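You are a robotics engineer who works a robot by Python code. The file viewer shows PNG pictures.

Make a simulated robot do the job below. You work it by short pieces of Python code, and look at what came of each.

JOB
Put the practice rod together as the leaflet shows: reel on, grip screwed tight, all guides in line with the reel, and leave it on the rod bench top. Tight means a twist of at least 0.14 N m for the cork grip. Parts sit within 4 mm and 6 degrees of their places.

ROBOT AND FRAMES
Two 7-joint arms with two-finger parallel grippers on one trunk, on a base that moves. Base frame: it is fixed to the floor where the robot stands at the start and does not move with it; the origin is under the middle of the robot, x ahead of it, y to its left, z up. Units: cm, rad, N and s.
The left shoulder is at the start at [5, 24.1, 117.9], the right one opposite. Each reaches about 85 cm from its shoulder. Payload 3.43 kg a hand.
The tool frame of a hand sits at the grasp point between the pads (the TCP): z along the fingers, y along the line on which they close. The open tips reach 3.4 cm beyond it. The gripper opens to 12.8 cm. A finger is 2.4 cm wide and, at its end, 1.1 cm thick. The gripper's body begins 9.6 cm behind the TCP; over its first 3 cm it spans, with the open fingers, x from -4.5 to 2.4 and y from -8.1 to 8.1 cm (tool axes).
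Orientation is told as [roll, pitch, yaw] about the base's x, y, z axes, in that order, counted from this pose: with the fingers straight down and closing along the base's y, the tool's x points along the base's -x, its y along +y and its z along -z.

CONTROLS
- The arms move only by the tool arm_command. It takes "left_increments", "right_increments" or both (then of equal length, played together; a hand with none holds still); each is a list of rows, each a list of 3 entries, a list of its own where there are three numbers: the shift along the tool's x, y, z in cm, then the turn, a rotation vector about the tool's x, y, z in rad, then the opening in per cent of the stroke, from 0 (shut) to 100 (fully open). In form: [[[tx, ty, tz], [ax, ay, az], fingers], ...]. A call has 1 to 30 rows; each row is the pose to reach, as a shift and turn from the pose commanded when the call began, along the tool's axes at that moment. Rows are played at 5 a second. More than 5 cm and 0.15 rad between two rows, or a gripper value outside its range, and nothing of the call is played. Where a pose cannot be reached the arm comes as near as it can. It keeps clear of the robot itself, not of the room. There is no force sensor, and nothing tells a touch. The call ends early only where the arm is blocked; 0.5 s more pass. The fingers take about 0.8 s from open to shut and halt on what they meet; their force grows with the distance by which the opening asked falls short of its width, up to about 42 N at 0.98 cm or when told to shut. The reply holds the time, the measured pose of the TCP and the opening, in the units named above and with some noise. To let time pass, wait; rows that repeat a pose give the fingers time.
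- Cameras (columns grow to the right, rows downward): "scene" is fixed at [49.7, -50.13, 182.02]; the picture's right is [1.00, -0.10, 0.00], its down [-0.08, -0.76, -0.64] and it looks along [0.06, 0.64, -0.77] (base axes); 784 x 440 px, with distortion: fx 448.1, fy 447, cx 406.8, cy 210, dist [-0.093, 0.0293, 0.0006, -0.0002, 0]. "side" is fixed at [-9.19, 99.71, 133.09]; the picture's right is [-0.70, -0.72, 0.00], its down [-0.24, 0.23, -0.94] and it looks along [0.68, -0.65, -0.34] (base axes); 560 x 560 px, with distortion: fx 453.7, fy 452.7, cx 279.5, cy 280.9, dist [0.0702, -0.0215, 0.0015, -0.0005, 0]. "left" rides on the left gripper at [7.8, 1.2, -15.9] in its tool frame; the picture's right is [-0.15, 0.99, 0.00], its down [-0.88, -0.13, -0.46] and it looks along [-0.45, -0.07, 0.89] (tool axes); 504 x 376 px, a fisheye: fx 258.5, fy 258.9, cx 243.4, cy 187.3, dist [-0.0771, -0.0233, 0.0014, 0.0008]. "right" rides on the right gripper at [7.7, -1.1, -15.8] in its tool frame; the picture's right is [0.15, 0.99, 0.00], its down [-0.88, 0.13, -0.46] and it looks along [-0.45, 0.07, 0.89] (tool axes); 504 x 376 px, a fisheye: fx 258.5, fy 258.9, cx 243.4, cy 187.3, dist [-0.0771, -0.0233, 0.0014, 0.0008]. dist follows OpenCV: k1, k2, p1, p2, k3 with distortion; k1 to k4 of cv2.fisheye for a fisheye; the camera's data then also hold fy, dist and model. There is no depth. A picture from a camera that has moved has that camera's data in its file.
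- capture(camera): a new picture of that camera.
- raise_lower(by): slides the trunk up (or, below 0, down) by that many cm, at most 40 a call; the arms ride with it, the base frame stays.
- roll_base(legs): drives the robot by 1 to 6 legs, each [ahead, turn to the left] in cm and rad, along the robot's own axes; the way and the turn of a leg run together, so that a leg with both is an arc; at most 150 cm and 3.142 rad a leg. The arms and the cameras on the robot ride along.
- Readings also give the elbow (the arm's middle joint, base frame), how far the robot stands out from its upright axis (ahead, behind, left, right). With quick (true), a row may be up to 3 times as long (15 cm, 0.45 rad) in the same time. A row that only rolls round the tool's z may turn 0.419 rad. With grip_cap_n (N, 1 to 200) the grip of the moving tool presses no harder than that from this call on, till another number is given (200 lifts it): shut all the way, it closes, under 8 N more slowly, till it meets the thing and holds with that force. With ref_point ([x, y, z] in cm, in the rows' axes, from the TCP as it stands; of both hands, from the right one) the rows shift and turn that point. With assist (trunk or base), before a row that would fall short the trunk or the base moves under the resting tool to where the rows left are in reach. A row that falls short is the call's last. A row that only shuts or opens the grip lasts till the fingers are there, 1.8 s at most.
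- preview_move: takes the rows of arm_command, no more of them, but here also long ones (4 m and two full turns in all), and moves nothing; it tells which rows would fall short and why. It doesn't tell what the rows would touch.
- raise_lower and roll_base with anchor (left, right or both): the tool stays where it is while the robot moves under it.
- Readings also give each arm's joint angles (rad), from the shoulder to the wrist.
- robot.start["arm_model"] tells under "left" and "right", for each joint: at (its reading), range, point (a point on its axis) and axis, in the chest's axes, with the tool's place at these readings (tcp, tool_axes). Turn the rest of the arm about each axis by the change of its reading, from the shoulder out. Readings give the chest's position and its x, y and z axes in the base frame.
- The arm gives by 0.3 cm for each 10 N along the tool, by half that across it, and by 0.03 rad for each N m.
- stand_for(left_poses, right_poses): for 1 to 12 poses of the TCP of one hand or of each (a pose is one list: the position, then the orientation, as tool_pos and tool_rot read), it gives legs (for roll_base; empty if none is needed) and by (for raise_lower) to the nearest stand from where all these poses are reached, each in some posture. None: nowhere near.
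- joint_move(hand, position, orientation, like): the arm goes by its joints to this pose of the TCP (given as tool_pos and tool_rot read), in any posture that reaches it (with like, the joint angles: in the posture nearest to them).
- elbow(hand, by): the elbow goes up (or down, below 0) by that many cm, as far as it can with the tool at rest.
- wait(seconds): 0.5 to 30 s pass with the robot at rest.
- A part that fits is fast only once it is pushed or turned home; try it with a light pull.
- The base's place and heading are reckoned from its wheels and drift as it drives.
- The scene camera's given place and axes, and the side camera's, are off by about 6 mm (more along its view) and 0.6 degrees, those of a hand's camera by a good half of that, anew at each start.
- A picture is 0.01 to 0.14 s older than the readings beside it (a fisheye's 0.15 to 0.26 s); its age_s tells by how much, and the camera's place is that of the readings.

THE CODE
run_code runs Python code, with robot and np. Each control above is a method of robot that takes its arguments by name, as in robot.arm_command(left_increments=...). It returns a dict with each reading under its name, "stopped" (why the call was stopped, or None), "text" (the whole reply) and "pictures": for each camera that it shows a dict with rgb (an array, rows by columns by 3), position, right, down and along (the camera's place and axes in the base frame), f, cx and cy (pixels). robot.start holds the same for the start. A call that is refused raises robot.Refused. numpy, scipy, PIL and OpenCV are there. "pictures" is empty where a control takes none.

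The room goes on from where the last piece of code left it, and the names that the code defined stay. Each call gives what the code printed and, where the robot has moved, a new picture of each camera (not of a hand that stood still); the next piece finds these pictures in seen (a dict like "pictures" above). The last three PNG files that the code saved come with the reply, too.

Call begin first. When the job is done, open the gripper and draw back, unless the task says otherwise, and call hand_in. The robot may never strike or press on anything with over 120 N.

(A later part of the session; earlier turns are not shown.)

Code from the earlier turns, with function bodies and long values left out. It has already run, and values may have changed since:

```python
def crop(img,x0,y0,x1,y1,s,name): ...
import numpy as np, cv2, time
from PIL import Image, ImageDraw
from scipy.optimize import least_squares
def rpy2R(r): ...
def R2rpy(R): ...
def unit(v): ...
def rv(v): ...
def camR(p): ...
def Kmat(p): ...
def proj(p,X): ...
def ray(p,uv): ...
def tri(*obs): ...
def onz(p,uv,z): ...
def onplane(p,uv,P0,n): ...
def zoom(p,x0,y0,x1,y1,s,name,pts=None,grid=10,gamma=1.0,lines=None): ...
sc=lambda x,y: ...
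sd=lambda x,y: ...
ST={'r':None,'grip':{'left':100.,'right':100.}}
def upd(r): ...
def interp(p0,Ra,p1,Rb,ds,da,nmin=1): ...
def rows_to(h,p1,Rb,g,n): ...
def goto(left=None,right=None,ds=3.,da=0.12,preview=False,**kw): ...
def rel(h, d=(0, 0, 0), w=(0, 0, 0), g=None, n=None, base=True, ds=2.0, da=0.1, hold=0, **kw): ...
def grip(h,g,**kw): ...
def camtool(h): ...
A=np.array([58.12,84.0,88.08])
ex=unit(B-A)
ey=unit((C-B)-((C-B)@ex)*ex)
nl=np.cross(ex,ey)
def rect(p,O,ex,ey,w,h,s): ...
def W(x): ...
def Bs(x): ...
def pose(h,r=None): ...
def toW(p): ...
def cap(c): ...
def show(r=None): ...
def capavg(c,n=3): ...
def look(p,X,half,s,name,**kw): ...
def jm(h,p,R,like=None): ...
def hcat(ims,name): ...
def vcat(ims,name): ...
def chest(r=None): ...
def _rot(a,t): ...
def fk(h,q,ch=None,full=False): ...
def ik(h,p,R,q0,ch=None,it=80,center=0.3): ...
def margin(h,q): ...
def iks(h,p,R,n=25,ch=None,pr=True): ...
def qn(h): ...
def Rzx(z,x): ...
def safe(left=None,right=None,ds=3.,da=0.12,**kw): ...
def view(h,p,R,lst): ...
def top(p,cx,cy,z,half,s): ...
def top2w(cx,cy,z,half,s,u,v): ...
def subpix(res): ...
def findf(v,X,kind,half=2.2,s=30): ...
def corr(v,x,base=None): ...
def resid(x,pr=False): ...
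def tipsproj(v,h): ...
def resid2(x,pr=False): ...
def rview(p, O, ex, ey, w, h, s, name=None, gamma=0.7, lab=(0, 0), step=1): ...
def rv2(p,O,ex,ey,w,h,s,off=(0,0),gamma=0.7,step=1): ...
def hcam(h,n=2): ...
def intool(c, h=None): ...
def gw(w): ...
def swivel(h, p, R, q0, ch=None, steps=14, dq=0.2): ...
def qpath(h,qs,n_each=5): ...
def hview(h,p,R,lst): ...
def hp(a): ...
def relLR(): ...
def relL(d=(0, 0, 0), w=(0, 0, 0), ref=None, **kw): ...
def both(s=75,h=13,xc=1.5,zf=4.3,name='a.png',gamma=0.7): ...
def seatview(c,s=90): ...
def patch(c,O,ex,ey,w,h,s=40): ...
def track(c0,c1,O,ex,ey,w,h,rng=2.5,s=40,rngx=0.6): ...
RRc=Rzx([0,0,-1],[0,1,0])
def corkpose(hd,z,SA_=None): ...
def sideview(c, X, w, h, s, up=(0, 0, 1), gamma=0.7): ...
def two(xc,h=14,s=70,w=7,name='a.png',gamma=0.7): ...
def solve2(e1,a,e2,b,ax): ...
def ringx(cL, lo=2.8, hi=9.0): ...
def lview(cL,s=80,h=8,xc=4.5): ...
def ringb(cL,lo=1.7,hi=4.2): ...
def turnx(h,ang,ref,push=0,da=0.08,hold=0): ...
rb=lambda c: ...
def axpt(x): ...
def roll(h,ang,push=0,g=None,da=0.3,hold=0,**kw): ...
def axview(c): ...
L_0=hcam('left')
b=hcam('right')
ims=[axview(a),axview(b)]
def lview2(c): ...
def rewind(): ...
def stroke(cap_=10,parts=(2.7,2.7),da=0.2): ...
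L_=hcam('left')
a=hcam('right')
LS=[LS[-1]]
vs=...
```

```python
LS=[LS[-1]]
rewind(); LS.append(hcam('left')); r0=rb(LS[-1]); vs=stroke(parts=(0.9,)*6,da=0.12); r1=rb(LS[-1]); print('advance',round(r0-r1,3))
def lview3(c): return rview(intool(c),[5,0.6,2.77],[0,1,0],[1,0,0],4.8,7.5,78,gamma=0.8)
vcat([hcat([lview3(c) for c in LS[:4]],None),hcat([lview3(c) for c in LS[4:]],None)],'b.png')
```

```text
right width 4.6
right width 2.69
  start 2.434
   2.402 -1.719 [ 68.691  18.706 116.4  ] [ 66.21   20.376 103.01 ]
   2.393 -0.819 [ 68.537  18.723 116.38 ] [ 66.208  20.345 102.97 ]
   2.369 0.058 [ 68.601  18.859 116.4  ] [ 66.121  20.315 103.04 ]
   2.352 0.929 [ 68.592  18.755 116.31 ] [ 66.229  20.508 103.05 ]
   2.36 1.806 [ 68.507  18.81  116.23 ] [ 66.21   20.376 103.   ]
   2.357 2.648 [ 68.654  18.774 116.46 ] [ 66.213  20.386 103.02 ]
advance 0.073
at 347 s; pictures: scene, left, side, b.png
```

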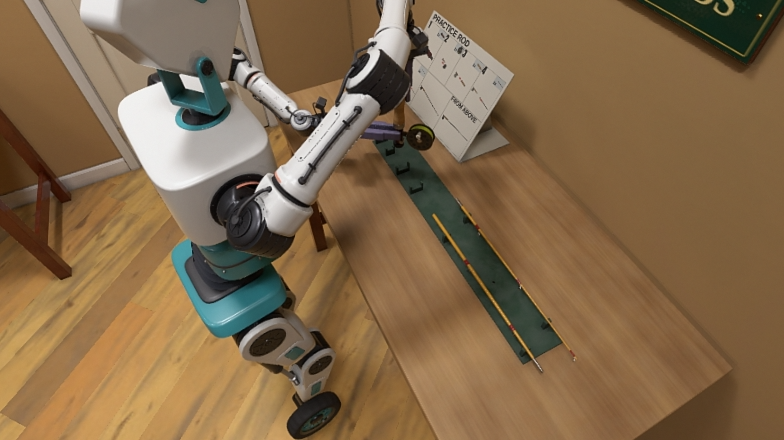

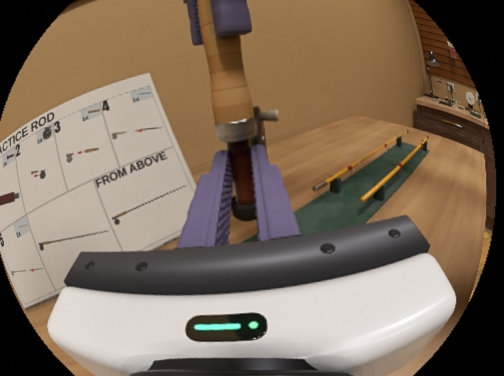

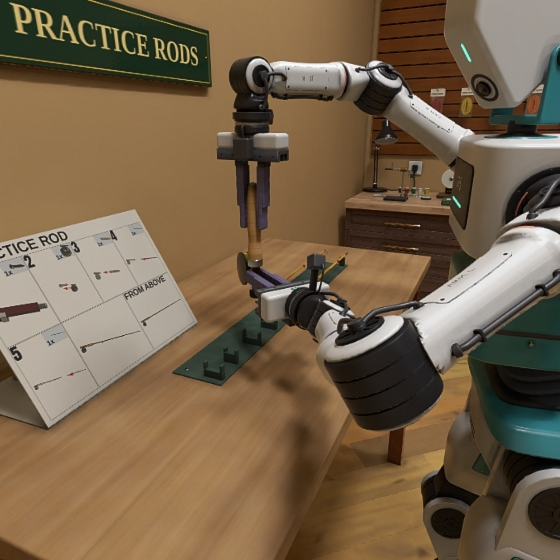

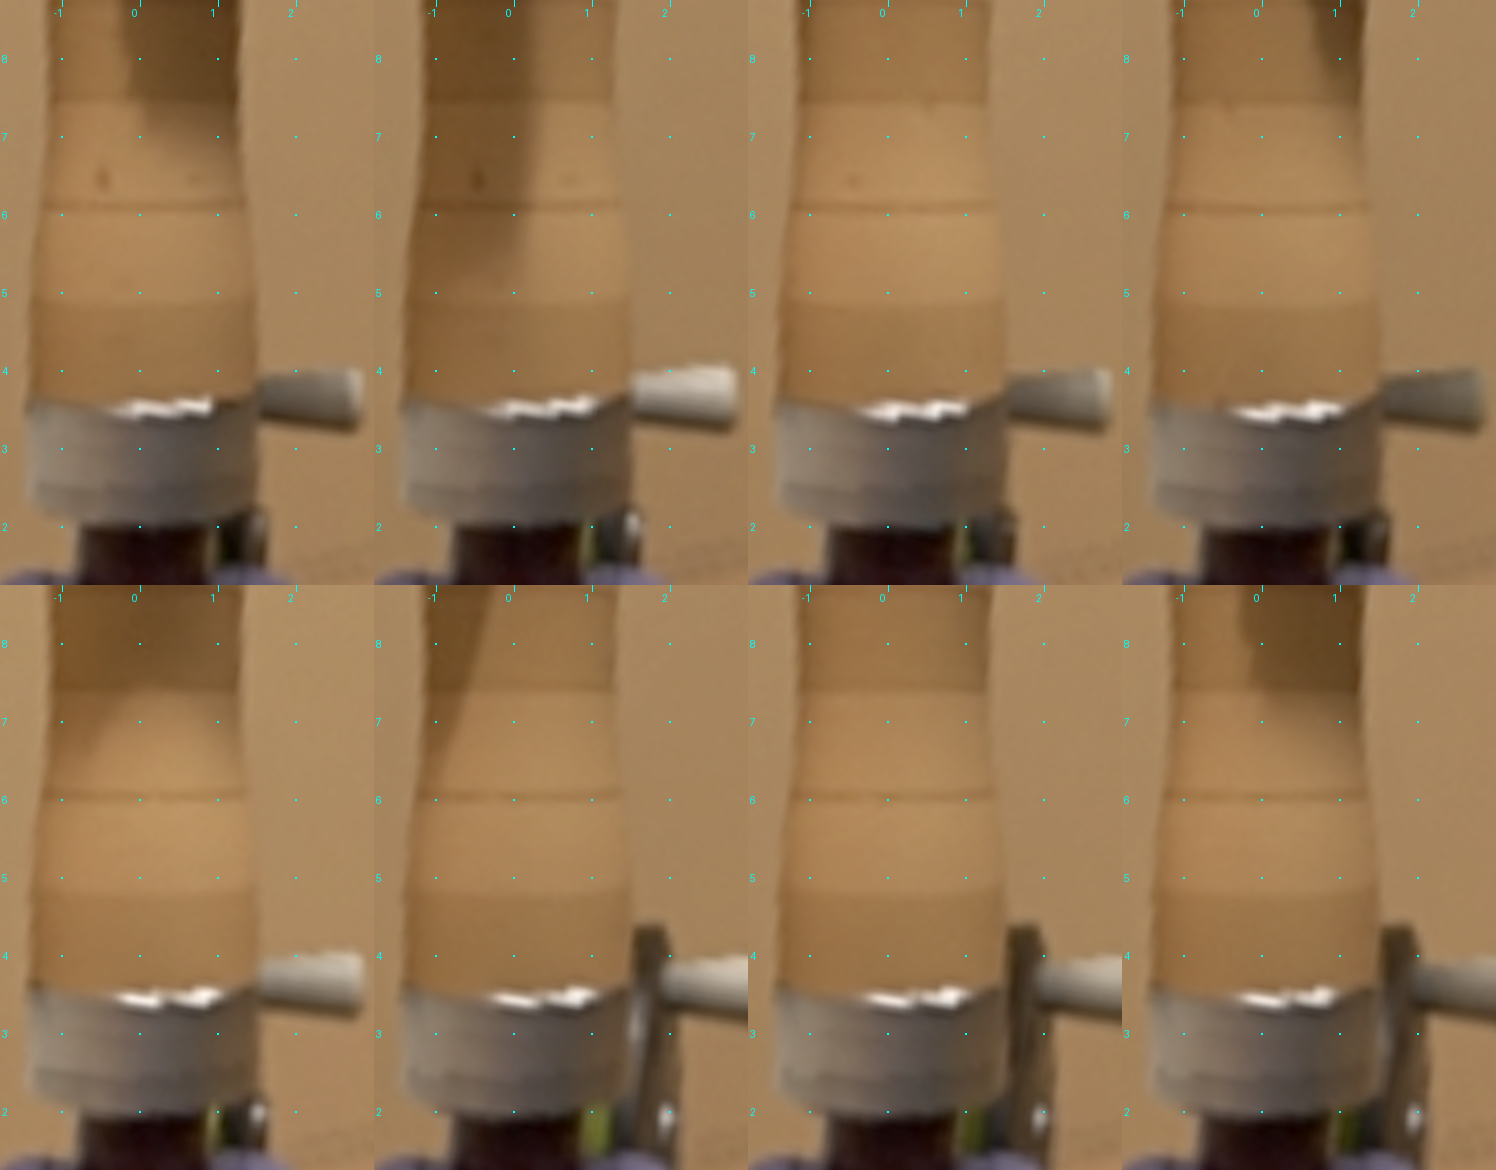

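```python
show()
def camrot(c0,c1,mask,depthfun):
    # small motion of a hand camera between two pictures, from tracked background points; result in bench axes
    g0=cv2.cvtColor(c0['rgb'],cv2.COLOR_RGB2GRAY); g1=cv2.cvtColor(c1['rgb'],cv2.COLOR_RGB2GRAY)
    g1=np.clip(g1.astype(float)*g0[mask>0].mean()/g1[mask>0].mean(),0,255).astype(np.uint8)
    p0=cv2.goodFeaturesToTrack(g0,300,0.02,5,mask=mask); p1,st,err=cv2.calcOpticalFlowPyrLK(g0,g1,p0,None,winSize=(15,15),maxLevel=2,criteria=(3,50,0.001))
    p0=p0[st[:,0]==1,0]; p1=p1[st[:,0]==1,0]
    X=np.array([depthfun(c0,u) for u in p0]); T=c0['tool'][0]
    def f(x):
        c=dict(c0); Rm=rv(x[:3]); c['position']=T+Rm@(c0['position']-T)+x[3:]; c['right'],c['down'],c['along']=(Rm@camR(c0)).T
        return np.r_[(proj(c,X)-p1).ravel(),x[3:]*0.5]
    s=least_squares(f,np.zeros(6),loss='cauchy',f_scale=0.15,x_scale=[.01]*3+[1]*3)
    return np.round(s.x[:3],4),np.round(s.x[3:],3),len(p0),round(float(np.median(np.abs(s.fun))),3)
def depth_any(c,u):
    d=ray(c,u); o=c['position']; best=200.
    if d[2]<0:
        t=(87.1-o[2])/d[2]; X=o+t*d
        best=t if (43<X[0]<108 and -66<X[1]<74) else min(200,-o[2]/d[2])
    Aw=W(A); nw=W(nl); t=((Aw-o)@nw)/(d@nw); X=o+t*d
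    if t>0 and 0<(X-Aw)@W(ex)<42 and 0<(X-Aw)@W(ey)<30: best=min(best,t)
    return o+best*d
mL=np.zeros((376,504),np.uint8); mL[10:215,25:170]=255; mL[10:205,310:480]=255
yy,xx=np.mgrid[:376,:504]; circ=np.hypot(xx-243,yy-187)<235; mL*=circ
mR=np.zeros((376,504),np.uint8); mR[5:210,15:175]=255; mR[5:70,175:330]=255; mR[5:120,330:375]=255; mR*=circ
Ra_=hcam('right',4); La_=hcam('left',4)
grip('right',gw(4.0)); upd(robot.wait(seconds=1)); Rb_=hcam('right',4); Lb_=hcam('left',4)
print('right',camrot(Ra_,Rb_,mR,depth_any)); print('left',camrot(La_,Lb_,mL,depth_any)); show()
for i in range(1,len(LS)): print(i,camrot(LS[1],LS[i],mL,depth_any))
```

```text
t 347.2 stopped None chest [ 18.007  10.128 121.47 ]
  left [ 66.21  20.39 103.02] [ 2.79   1.566 -0.967] w 1.62 q [ 1.14  0.82 -1.74  2.08 -0.92 -0.59 -1.08] elb [ 34.  60. 112.]
  right [ 68.65  18.77 116.46] [-0.004  0.     1.552] w 2.66 q [ 2.2   0.04 -2.04  1.05 -0.83  1.56  2.65] elb [ 52.  -7. 139.]
right width 3.98
right (array([-0.,  0.,  0.]), array([ 0.014, -0.003, -0.011]), 59, 0.007)
left (array([ 0.002, -0.001,  0.   ]), array([-0.015, -0.002, -0.035]), 119, 0.018)
t 349.3 stopped None chest [ 18.007  10.128 121.47 ]
  left [ 66.19  20.39 103.  ] [ 3.139  1.568 -0.621] w 1.62 q [ 1.14  0.82 -1.74  2.08 -0.92 -0.59 -1.09] elb [ 33.  60. 112.]
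  right [ 68.68  18.78 116.45] [-0.004  0.     1.552] w 3.98 q [ 2.2   0.04 -2.04  1.05 -0.83  1.56  2.65] elb [ 52.  -7. 139.]
1 (array([ 0.,  0., -0.]), array([ 0., -0.,  0.]), 130, 0.0)
2 (array([-0.003, -0.002,  0.001]), array([0.019, 0.009, 0.068]), 130, 0.042)
3 (array([ 0.001, -0.   , -0.001]), array([ 0.016, -0.007,  0.018]), 130, 0.028)
4 (array([-0.002, -0.001, -0.001]), array([0.002, 0.01 , 0.008]), 130, 0.023)
5 (array([-0.002, -0.005, -0.   ]), array([-0.01 ,  0.   ,  0.041]), 130, 0.036)
6 (array([0.002, 0.001, 0.003]), array([ 0.014, -0.006,  0.011]), 130, 0.035)
7 (array([-0.   , -0.   ,  0.003]), array([0.022, 0.011, 0.011]), 130, 0.022)
at 349 s; pictures: scene, right, left, side
```

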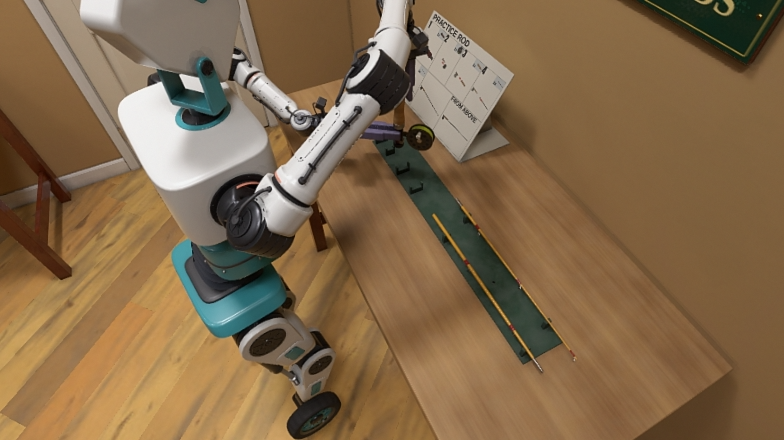

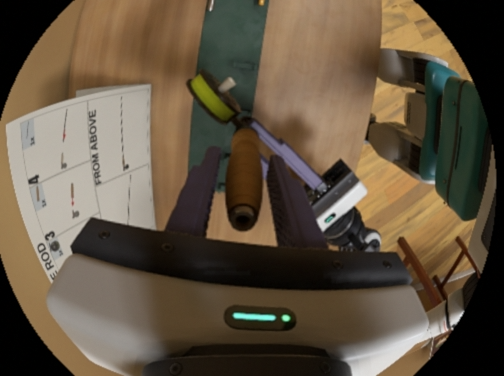

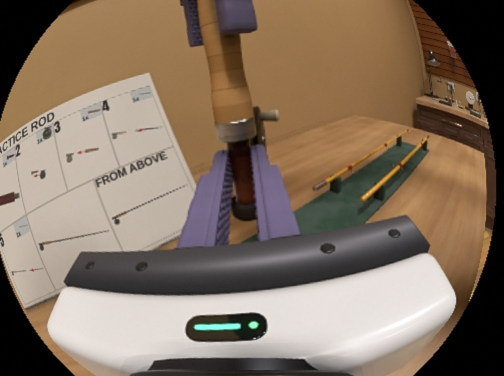

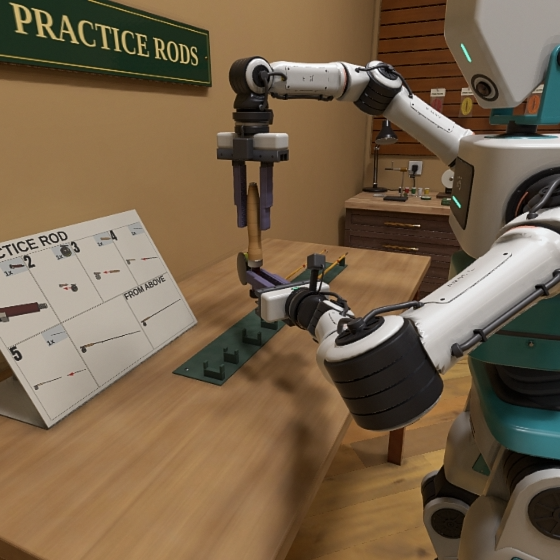

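```python
prof=lambda s: np.interp(s,[0,1.45,3,5.2,7,9,11,13,15,16.4],[1.46,1.46,1.44,1.28,1.38,1.45,1.42,1.3,1.1,0.9])
def unroll(c,O,ax,e0,s0,s1,th=1.1,sc=45,gain=14):
    ax=unit(ax); e0=unit(e0-(np.array(e0)@ax)*ax); e1=np.cross(ax,e0)
    T,S=np.meshgrid(np.linspace(-th,th,int(2*th*1.4*sc)),np.linspace(s1,s0,int((s1-s0)*sc)))
    X=np.array(O)+S[...,None]*ax+prof(S)[...,None]*(np.cos(T)[...,None]*e0+np.sin(T)[...,None]*e1)
    uv=proj(c,X.reshape(-1,3)).reshape(T.shape+(2,)).astype(np.float32)
    g=np.log(cv2.remap(c['rgb'].astype(np.float32).mean(2),uv[...,0],uv[...,1],cv2.INTER_CUBIC).clip(1))
    g=g-cv2.GaussianBlur(g,(0,0),0.22*sc); g=g-np.median(g,1,keepdims=True); g=g-np.median(g,0,keepdims=True)
    g=cv2.GaussianBlur(g,(0,0),1.5)
    return Image.fromarray(np.clip(128+gain*255*g,0,255).astype(np.uint8)).convert('RGB')
def unL(c): return unroll(intool(c),[rb(c),0.06,2.77],[1,0,0],np.array([0,0,-1.]),1.7,7,sc=60)
def unR(c): return unroll(intool(c),[0,0,11.05],[0,0,-1],np.array([1.,0,0]),5,15.5,th=1.0,sc=60)
vcat([hcat([unL(c) for c in LS],None),hcat([unR(c).resize((184,630)) for c in [vs[0]]+vs],None)],'a.png')
```

```text
at 349 s; pictures: a.png
```

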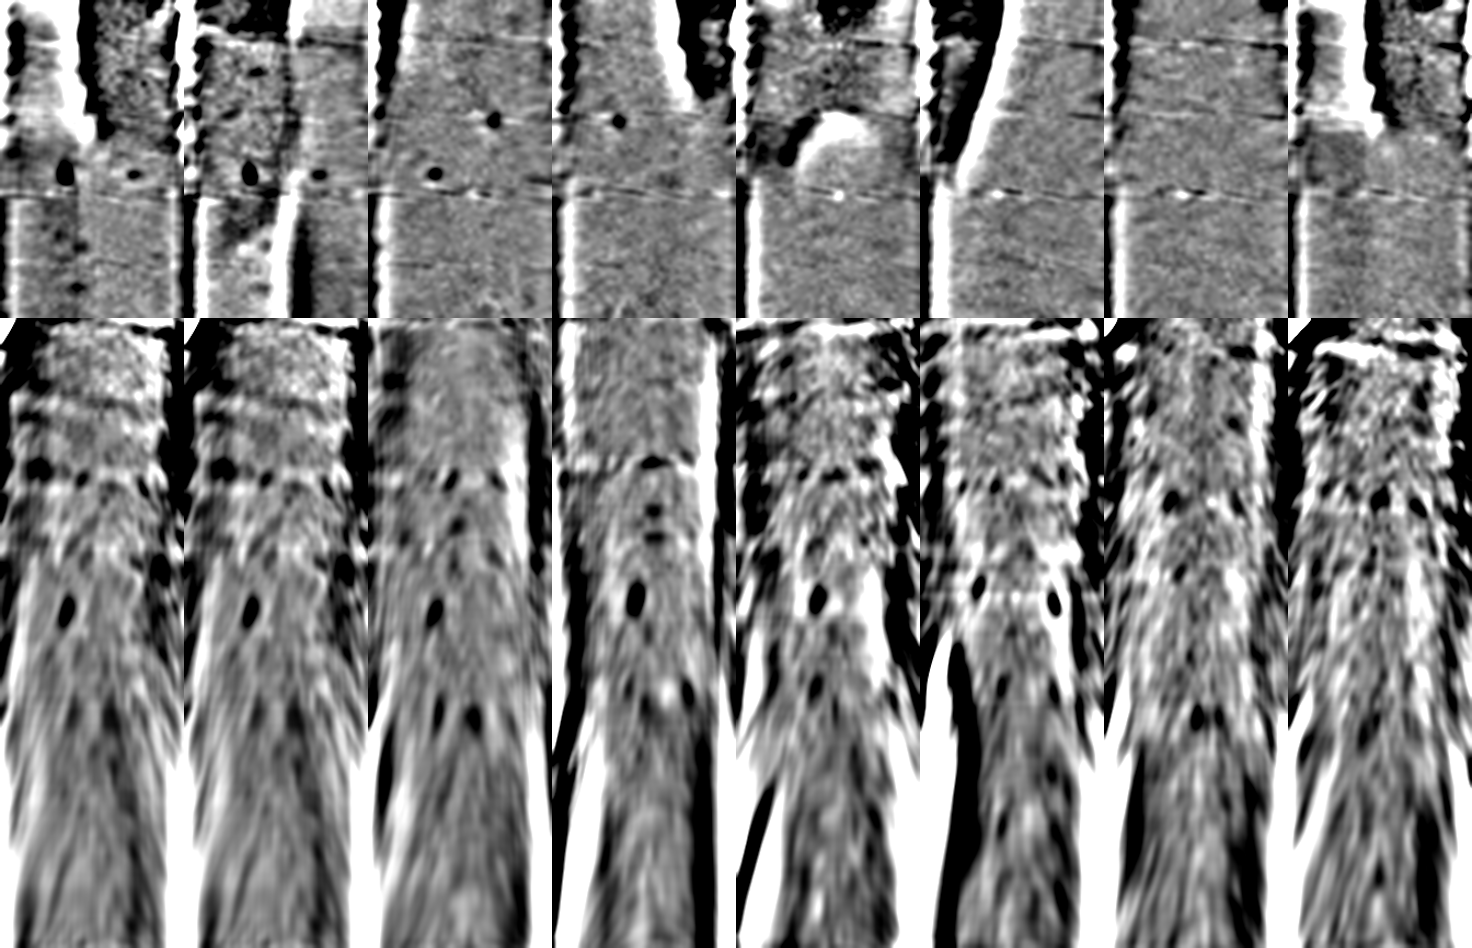

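```python
np.set_printoptions(precision=4)
grip('right',gw(4.6)); roll('right',-2.0); upd(robot.wait(seconds=0.5))
Lfree=hcam('left',4)
grip('right',0,grip_cap_n=18); upd(robot.wait(seconds=0.5))
R_0=hcam('right',4); L_0=hcam('left',4); print('on closing',camrot(Lfree,L_0,mL,depth_any))
def mask_for(c):
    m=np.zeros((376,504),np.uint8); m[5:215,10:490]=255; m*=circ
    t=intool(c); pts=proj(t,[[x,y,z] for x in(-1.6,1.6) for y in(-4,4) for z in(-9,4)]); cv2.fillConvexPoly(m,cv2.convexHull(pts.astype(np.int32)),0)
    pl,Rl=c['poses']['left']
    for box in ([[x,y,z] for x in(-5.5,5) for y in(-4,4.5) for z in(-10,13.5)],[[x,y,z] for x in(-6,11) for y in(-10,10) for z in(-60,-8)]):
        pts=proj(c,pl+np.array(box)@Rl.T); cv2.fillConvexPoly(m,cv2.convexHull(pts.astype(np.int32)),0)
    return cv2.erode(m,np.ones((9,9),np.uint8))
mR=mask_for(R_0)
def reelshift(a,b):
    def e(c):
        g=rect(intool(c),np.array([1.5,1.0,8.5]),np.array([0,1.,0]),np.array([1.,0,0]),4.0,1.3,50).astype(np.float32).mean(2); return cv2.GaussianBlur(g,(0,0),1.5)
    T=e(a)[5:-5,55:130]; x,y,m=subpix(cv2.matchTemplate(e(b),T,cv2.TM_CCOEFF_NORMED)); return round((x-55)/50,3),round(m,2)
tot=0; LOG=[]
for k in range(6):
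    roll('right',0.01); tot+=0.01; Rk=hcam('right',2); Lk=hcam('left',2); LOG.append((Rk,Lk))
    a=camrot(R_0,Rk,mR,depth_any); b=camrot(L_0,Lk,mL,depth_any); rs=reelshift(L_0,Lk)
    print('cmd %.3f'%tot,'right yaw',a[0][2],a[2:],'left',b[0],b[1],'reel',rs,ST['r']['right_grip_width'],ST['r']['time'])
    if abs(b[0][2])>0.012 or abs(rs[0])>0.12: break
Image.fromarray(np.hstack([R_0['rgb']*(mR[...,None]>0)//2+R_0['rgb']//2,L_0['rgb']*(mL[...,None]>0)//2+L_0['rgb']//2])).save('a.png')
```

```text
right width 4.59
right width 2.58
on closing (array([-0.0024, -0.0022,  0.0006]), array([-0.02 ,  0.013,  0.015]), 121, 0.038)
cmd 0.010 right yaw -0.0032 (32, 0.048) left [-0.      0.0009 -0.001 ] [-0.012 -0.025 -0.035] reel (np.float32(-0.0), 1.0) 2.58 355.7
cmd 0.020 right yaw -0.0061 (32, 0.045) left [ 0.0007  0.0009 -0.0028] [-0.008 -0.015 -0.012] reel (np.float32(0.001), 1.0) 2.58 356.2
cmd 0.030 right yaw -0.0127 (32, 0.134) left [ 0.0016  0.0031 -0.0031] [ 0.024 -0.025 -0.007] reel (np.float32(-0.003), 1.0) 2.57 356.7
cmd 0.040 right yaw -0.0272 (32, 0.087) left [ 0.0023  0.0039 -0.0032] [ 0.014 -0.007 -0.076] reel (np.float32(-0.004), 1.0) 2.57 357.2
cmd 0.050 right yaw -0.0343 (32, 0.127) left [ 0.0015  0.0019 -0.0026] [ 0.004 -0.021 -0.019] reel (np.float32(0.004), 1.0) 2.58 357.6
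cmd 0.060 right yaw -0.0444 (32, 0.101) left [ 0.0024  0.0021 -0.0021] [ 0.013 -0.016 -0.012] reel (np.float32(0.006), 1.0) 2.62 358.0
at 358 s; pictures: scene, right, left, side, a.png
```

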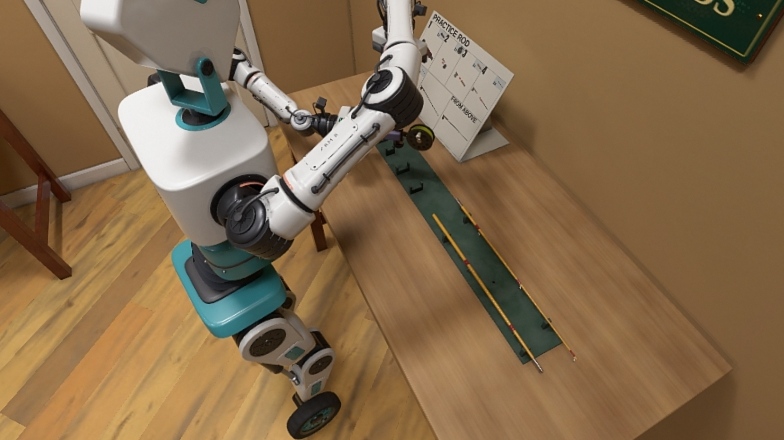

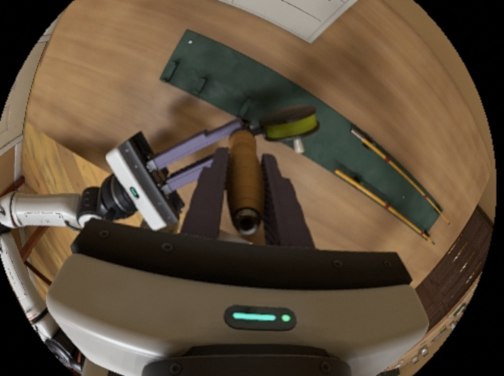

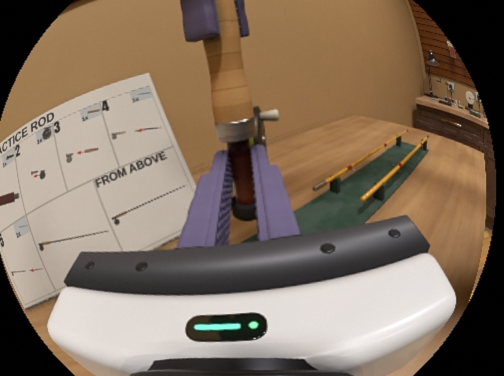

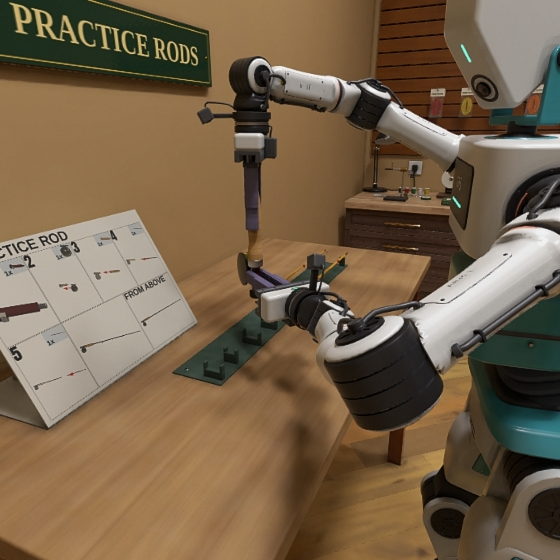

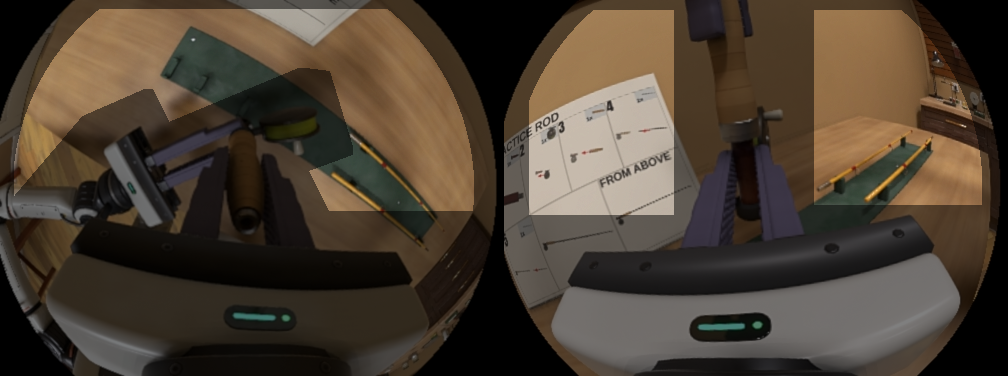

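```python
Ra_=hcam('right',3); La_=hcam('left',3)
grip('right',gw(4.0)); upd(robot.wait(seconds=0.5)); Rb_=hcam('right',3); Lb_=hcam('left',3)
print('right',camrot(Ra_,Rb_,mR,depth_any)); print('left',camrot(La_,Lb_,mL,depth_any)); print('right total',camrot(R_0,Rb_,mR,depth_any)[0],'left vs free',camrot(Lfree,Lb_,mL,depth_any)[0])
roll('right',-0.3); roll('right',0.0001+0.0); upd(robot.wait(seconds=0.5)); F0=hcam('right',3); mF=mask_for(F0); tot=0
for k in range(5):
    roll('right',0.01); tot+=0.01; Rk=hcam('right',2); print('free cmd %.3f'%tot,camrot(F0,Rk,mF,depth_any)[0])
hcat([unL(c) for c in [Lfree,L_0]+[l for r,l in LOG]],'a.png')
```

```text
right width 3.99
right (array([ 0.0015, -0.    , -0.016 ]), array([-0.061, -0.039, -0.106]), 35, 0.064)
left (array([0.0001, 0.0003, 0.0014]), array([-0.011,  0.   ,  0.014]), 127, 0.024)
right total [ 0.006   0.0015 -0.0606] left vs free [ 0.0001 -0.0001 -0.0002]
free cmd 0.010 [-0.0053  0.0042 -0.0058]
free cmd 0.020 [-0.0077  0.0058 -0.009 ]
free cmd 0.030 [-0.0011  0.0005 -0.0179]
free cmd 0.040 [-0.0008 -0.0012 -0.0273]
free cmd 0.050 [ 0.0001 -0.0005 -0.036 ]
at 363 s; pictures: scene, right, left, side, a.png
```

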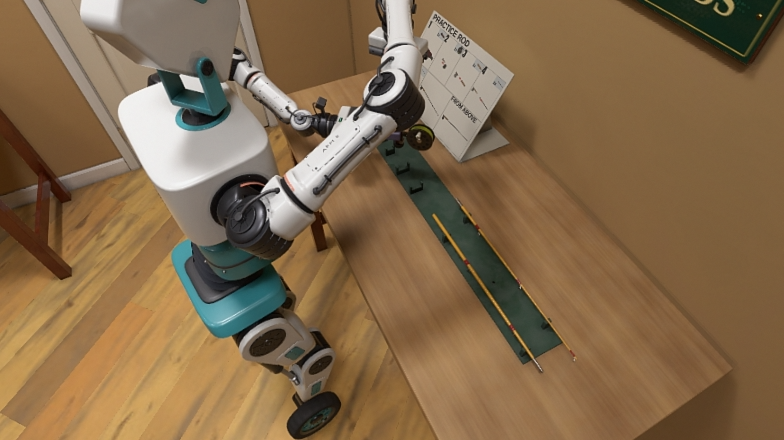

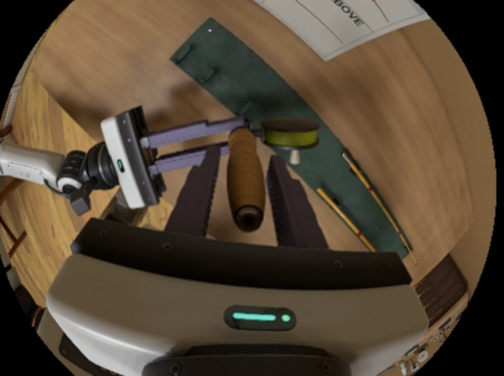

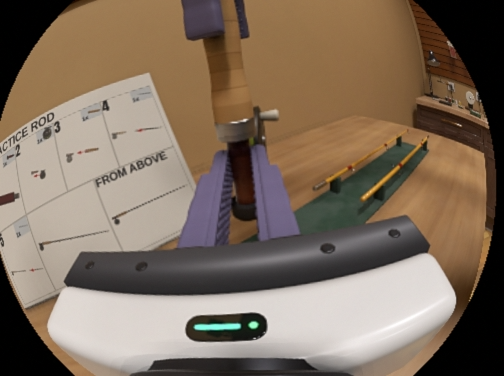

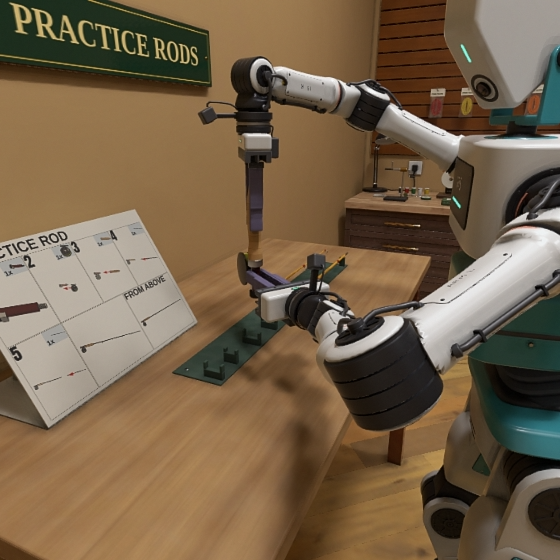

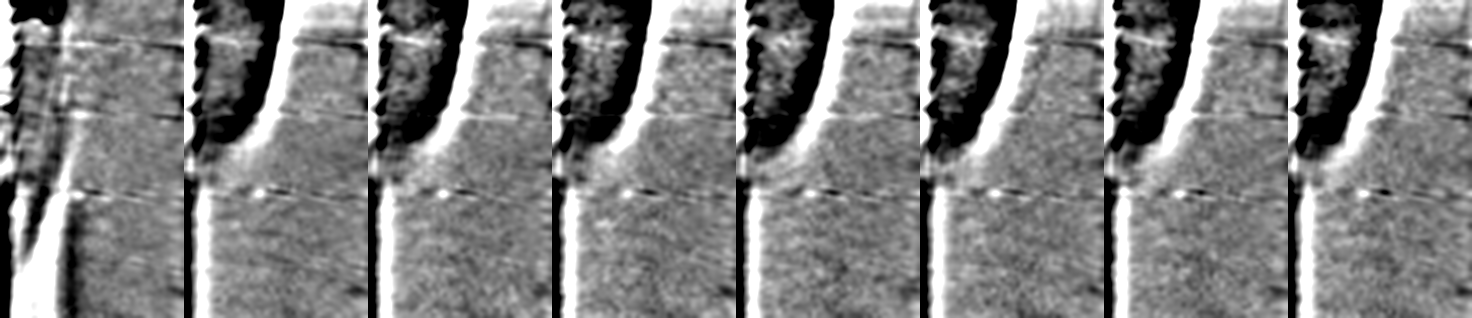

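```python
roll('right',0.2); upd(robot.wait(seconds=0.5)); Lfree=hcam('left',3); Rfree=hcam('right',3)
grip('right',0,grip_cap_n=32); upd(robot.wait(seconds=0.5))
R_0=hcam('right',3); L_0=hcam('left',3); mR=mask_for(R_0); print('on closing',camrot(Lfree,L_0,mL,depth_any)[0],camrot(Rfree,R_0,mR,depth_any)[0],reelshift(Lfree,L_0))
tot=0; LOG=[]
for k in range(8):
    roll('right',0.015); tot+=0.015; Rk=hcam('right',2); Lk=hcam('left',2); LOG.append((Rk,Lk))
    a=camrot(R_0,Rk,mR,depth_any); b=camrot(L_0,Lk,mL,depth_any); rs=reelshift(L_0,Lk)
    print('cmd %.3f'%tot,'right yaw',a[0][2],'lag %.4f'%(tot+a[0][2]),'left',b[0],'reel',rs,ST['r']['right_grip_width'])
    if abs(b[0][2])>0.012 or abs(rs[0])>0.1: break
grip('right',gw(4.6)); upd(robot.wait(seconds=0.5)); Rb_=hcam('right',3); Lb_=hcam('left',3)
print('spring right',camrot(Rk,Rb_,mR,depth_any)[0],'left',camrot(Lk,Lb_,mL,depth_any)[0],'ring',rb(Lb_))
```

```text
right width 2.6
on closing [-0.0002  0.0003  0.0003] [0.0006 0.0003 0.0011] (np.float32(-0.009), 1.0)
cmd 0.015 right yaw -0.0017 lag 0.0133 left [-0.0005  0.0003 -0.0007] reel (np.float32(-0.007), 1.0) 2.56
cmd 0.030 right yaw -0.0091 lag 0.0209 left [-0.0014  0.0004 -0.004 ] reel (np.float32(-0.012), 1.0) 2.56
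cmd 0.045 right yaw -0.0245 lag 0.0205 left [-0.0015 -0.0007 -0.0047] reel (np.float32(-0.011), 1.0) 2.56
cmd 0.060 right yaw -0.057 lag 0.0030 left [-0.0015 -0.0002 -0.0023] reel (np.float32(-0.001), 1.0) 2.58
cmd 0.075 right yaw -0.0656 lag 0.0094 left [-0.0021 -0.0013 -0.0038] reel (np.float32(0.002), 1.0) 2.58
cmd 0.090 right yaw -0.0739 lag 0.0161 left [-0.0041 -0.0026 -0.0032] reel (np.float32(-0.001), 1.0) 2.58
cmd 0.105 right yaw -0.0853 lag 0.0197 left [-0.0037 -0.003  -0.0041] reel (np.float32(0.019), 1.0) 2.58
cmd 0.120 right yaw -0.1093 lag 0.0107 left [-0.0028 -0.0034 -0.0059] reel (np.float32(0.045), 0.99) 2.58
right width 4.57
spring right [-0.0007 -0.0009 -0.0115] left [0.0029 0.0028 0.0054] ring 2.343
at 372 s; pictures: scene, right, side
```

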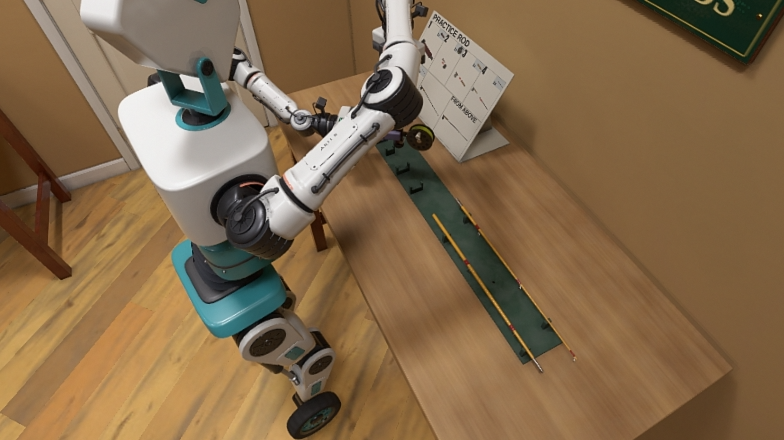

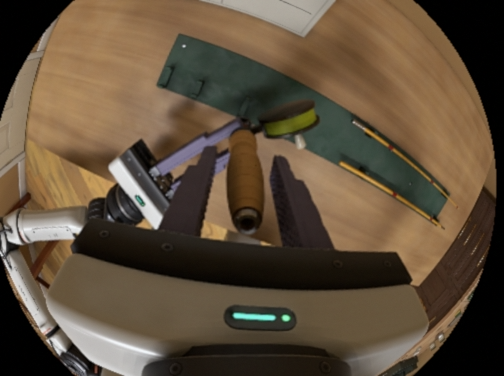

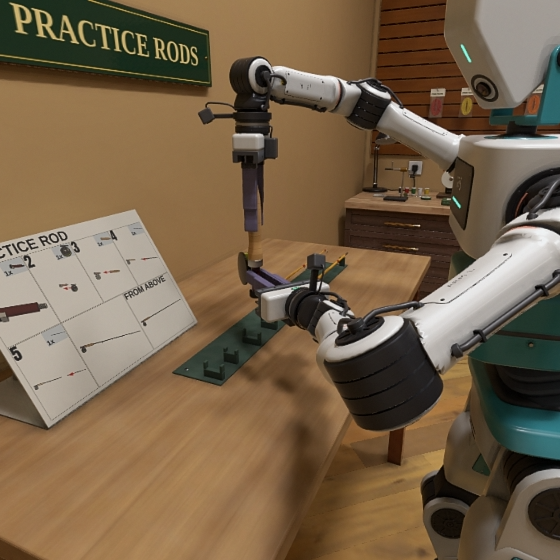

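```python
np.set_printoptions(precision=3)
grip('right',gw(6))
p,R=pose('right'); yaw=R2rpy(R)[2]%(2*np.pi); roll('right',yaw-1.5*np.pi)
rel('right',[0,0,1.5]); rel('right',[0,-14,0]); show()
BV=[]
v=hview('right',[68.5,-12,100],RRc,BV); show()
v=hview('right',[68.5,-24,97],RRc,BV)
v=hview('right',[68.5,-40,97],RRc,BV); show()
vcat([rview(c,[72,-25,90.3],[0,-1,0],[1,0,0],54,13,29,step=2) for c in BV],'a.png')
```

```text
right width 5.97
t 377.4 stopped None chest [ 17.845  10.235 121.53 ]
  left [ 66.21  20.32 102.99] [ 3.102  1.568 -0.657] w 1.62 q [ 1.13  0.82 -1.74  2.08 -0.93 -0.59 -1.08] elb [ 34.  60. 112.]
  right [ 68.68   4.93 117.56] [ 0.007 -0.001 -1.573] w 5.97 q [ 2.04  0.52 -1.64  1.44 -1.19  1.78 -0.42] elb [ 55. -21. 134.]
off right [-0.153 -0.264  0.26 ] 0.006
t 380.1 stopped None chest [ 17.85   10.222 121.53 ]
  left [ 66.21  20.31 102.99] [ 3.131  1.567 -0.629] w 1.62 q [ 1.13  0.82 -1.74  2.08 -0.93 -0.59 -1.08] elb [ 34.  60. 112.]
  right [ 68.36 -12.26 100.3 ] [ 0.002  0.002 -1.567] w 5.97 q [ 1.82  1.07 -1.82  1.81 -1.46  1.52 -0.65] elb [ 49. -35. 125.]
off right [-0.169  0.15  -0.31 ] 0.009
t 384.1 stopped None chest [ 17.85   10.222 121.53 ]
  left [ 66.21  20.31 102.99] [-3.134  1.567 -0.612] w 1.62 q [ 1.13  0.82 -1.74  2.08 -0.93 -0.59 -1.08] elb [ 34.  60. 112.]
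  right [ 68.33 -39.82  96.67] [-0.003  0.002 -1.564] w 5.97 q [ 1.71  1.48 -1.77  1.4  -1.55  1.52 -1.45] elb [ 39. -42. 122.]
at 384 s; pictures: scene, right, side, a.png
```

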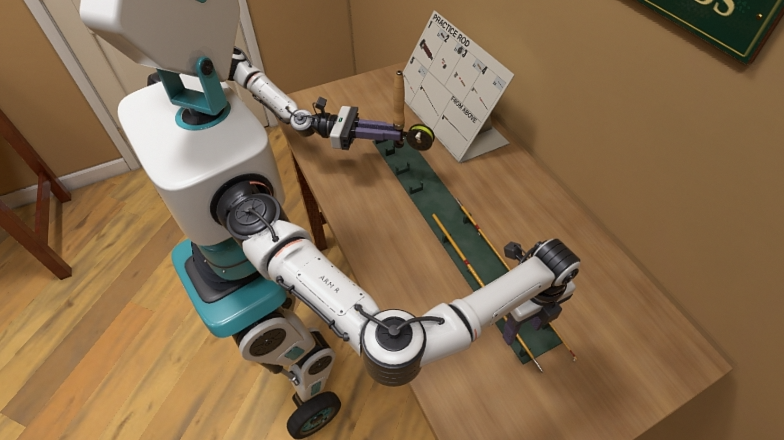

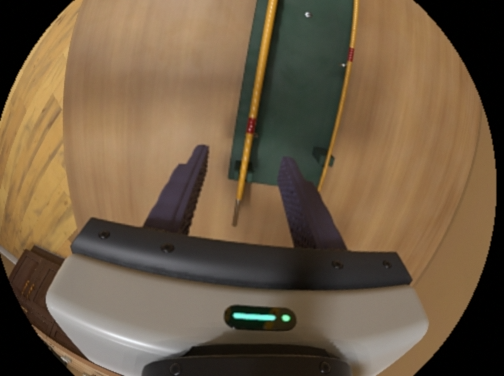

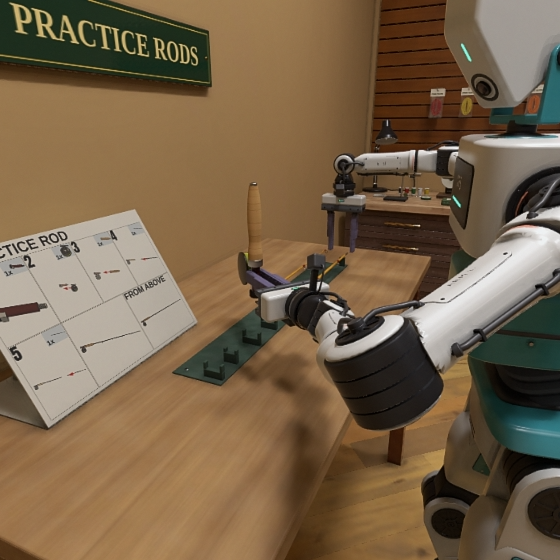

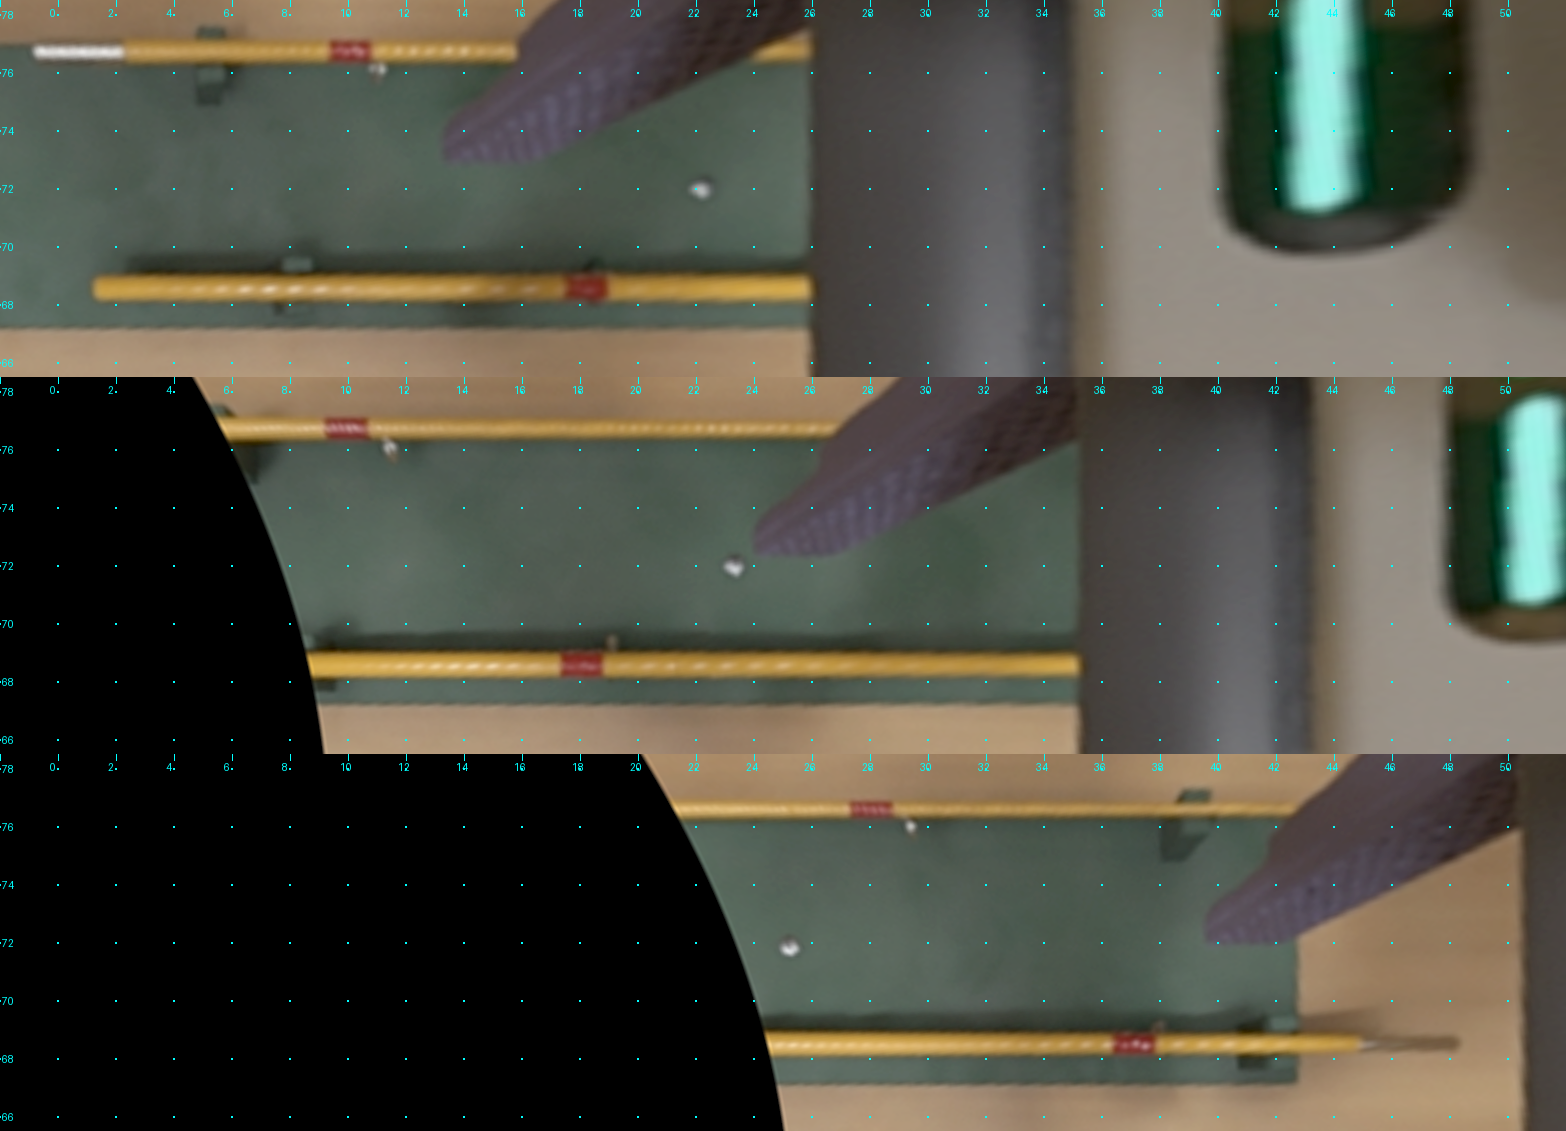

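```python
def Rt(tilt,xdir=1):
    # rod-holding orientation: tool x along +Y (xdir=1) or -Y, fingers down, tilted about Y (negative: fingers point forward)
    return rv([0,tilt,0])@Rzx([0,0,-1],[0,xdir,0])
v=hview('right',[66,-27,101],Rt(0),BV)
v=hview('right',[68.5,-26,99],Rt(-0.9),BV); show()
v=hview('right',[75,-18,99],Rt(-0.9),BV); show()
def rodview(c,X,w=8,h=4,s=95,ax=(0,-1,0),gamma=0.6):
    ax=unit(ax); d=np.array(X)-c['position']; d=unit(d-(d@ax)*ax); up=np.cross(ax,d)
    return rv2(c,X,ax,up,w,h,s,gamma=gamma)
vcat([hcat([rodview(BV[i],X) for i,X in pr],None) for pr in ([(0,[68.55,-18.3,90.35]),(1,[68.55,-18.3,90.35])],[(4,[68.55,-18.3,90.35]),(5,[68.55,-18.3,90.35])],[(4,[76.7,-10.5,90.35]),(5,[76.7,-10.5,90.35])])],'a.png')
```

```text
t 388.4 stopped None chest [ 17.814  10.128 121.52 ]
  left [ 66.21  20.32 102.99] [-3.122  1.568 -0.599] w 1.62 q [ 1.13  0.82 -1.74  2.08 -0.93 -0.59 -1.08] elb [ 34.  60. 112.]
  right [ 68.61 -26.02  98.91] [ 0.905  0.001 -1.57 ] w 5.97 q [ 1.61  1.86 -1.92  2.34 -2.62  0.77 -0.43] elb [ 26. -44. 121.]
off right [0.137 0.068 0.53 ] 0.007
t 390.2 stopped None chest [ 17.888  10.099 121.95 ]
  left [ 66.2  20.3 103. ] [-3.102  1.568 -0.579] w 1.62 q [ 1.12  0.81 -1.74  2.07 -0.95 -0.59 -1.07] elb [ 34.  59. 112.]
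  right [ 75.11 -17.93  99.54] [ 0.9   -0.004 -1.575] w 5.97 q [ 1.61  1.45 -1.91  2.22 -2.67  0.98 -0.18] elb [ 39. -41. 122.]
at 390 s; pictures: scene, right, side, a.png
```

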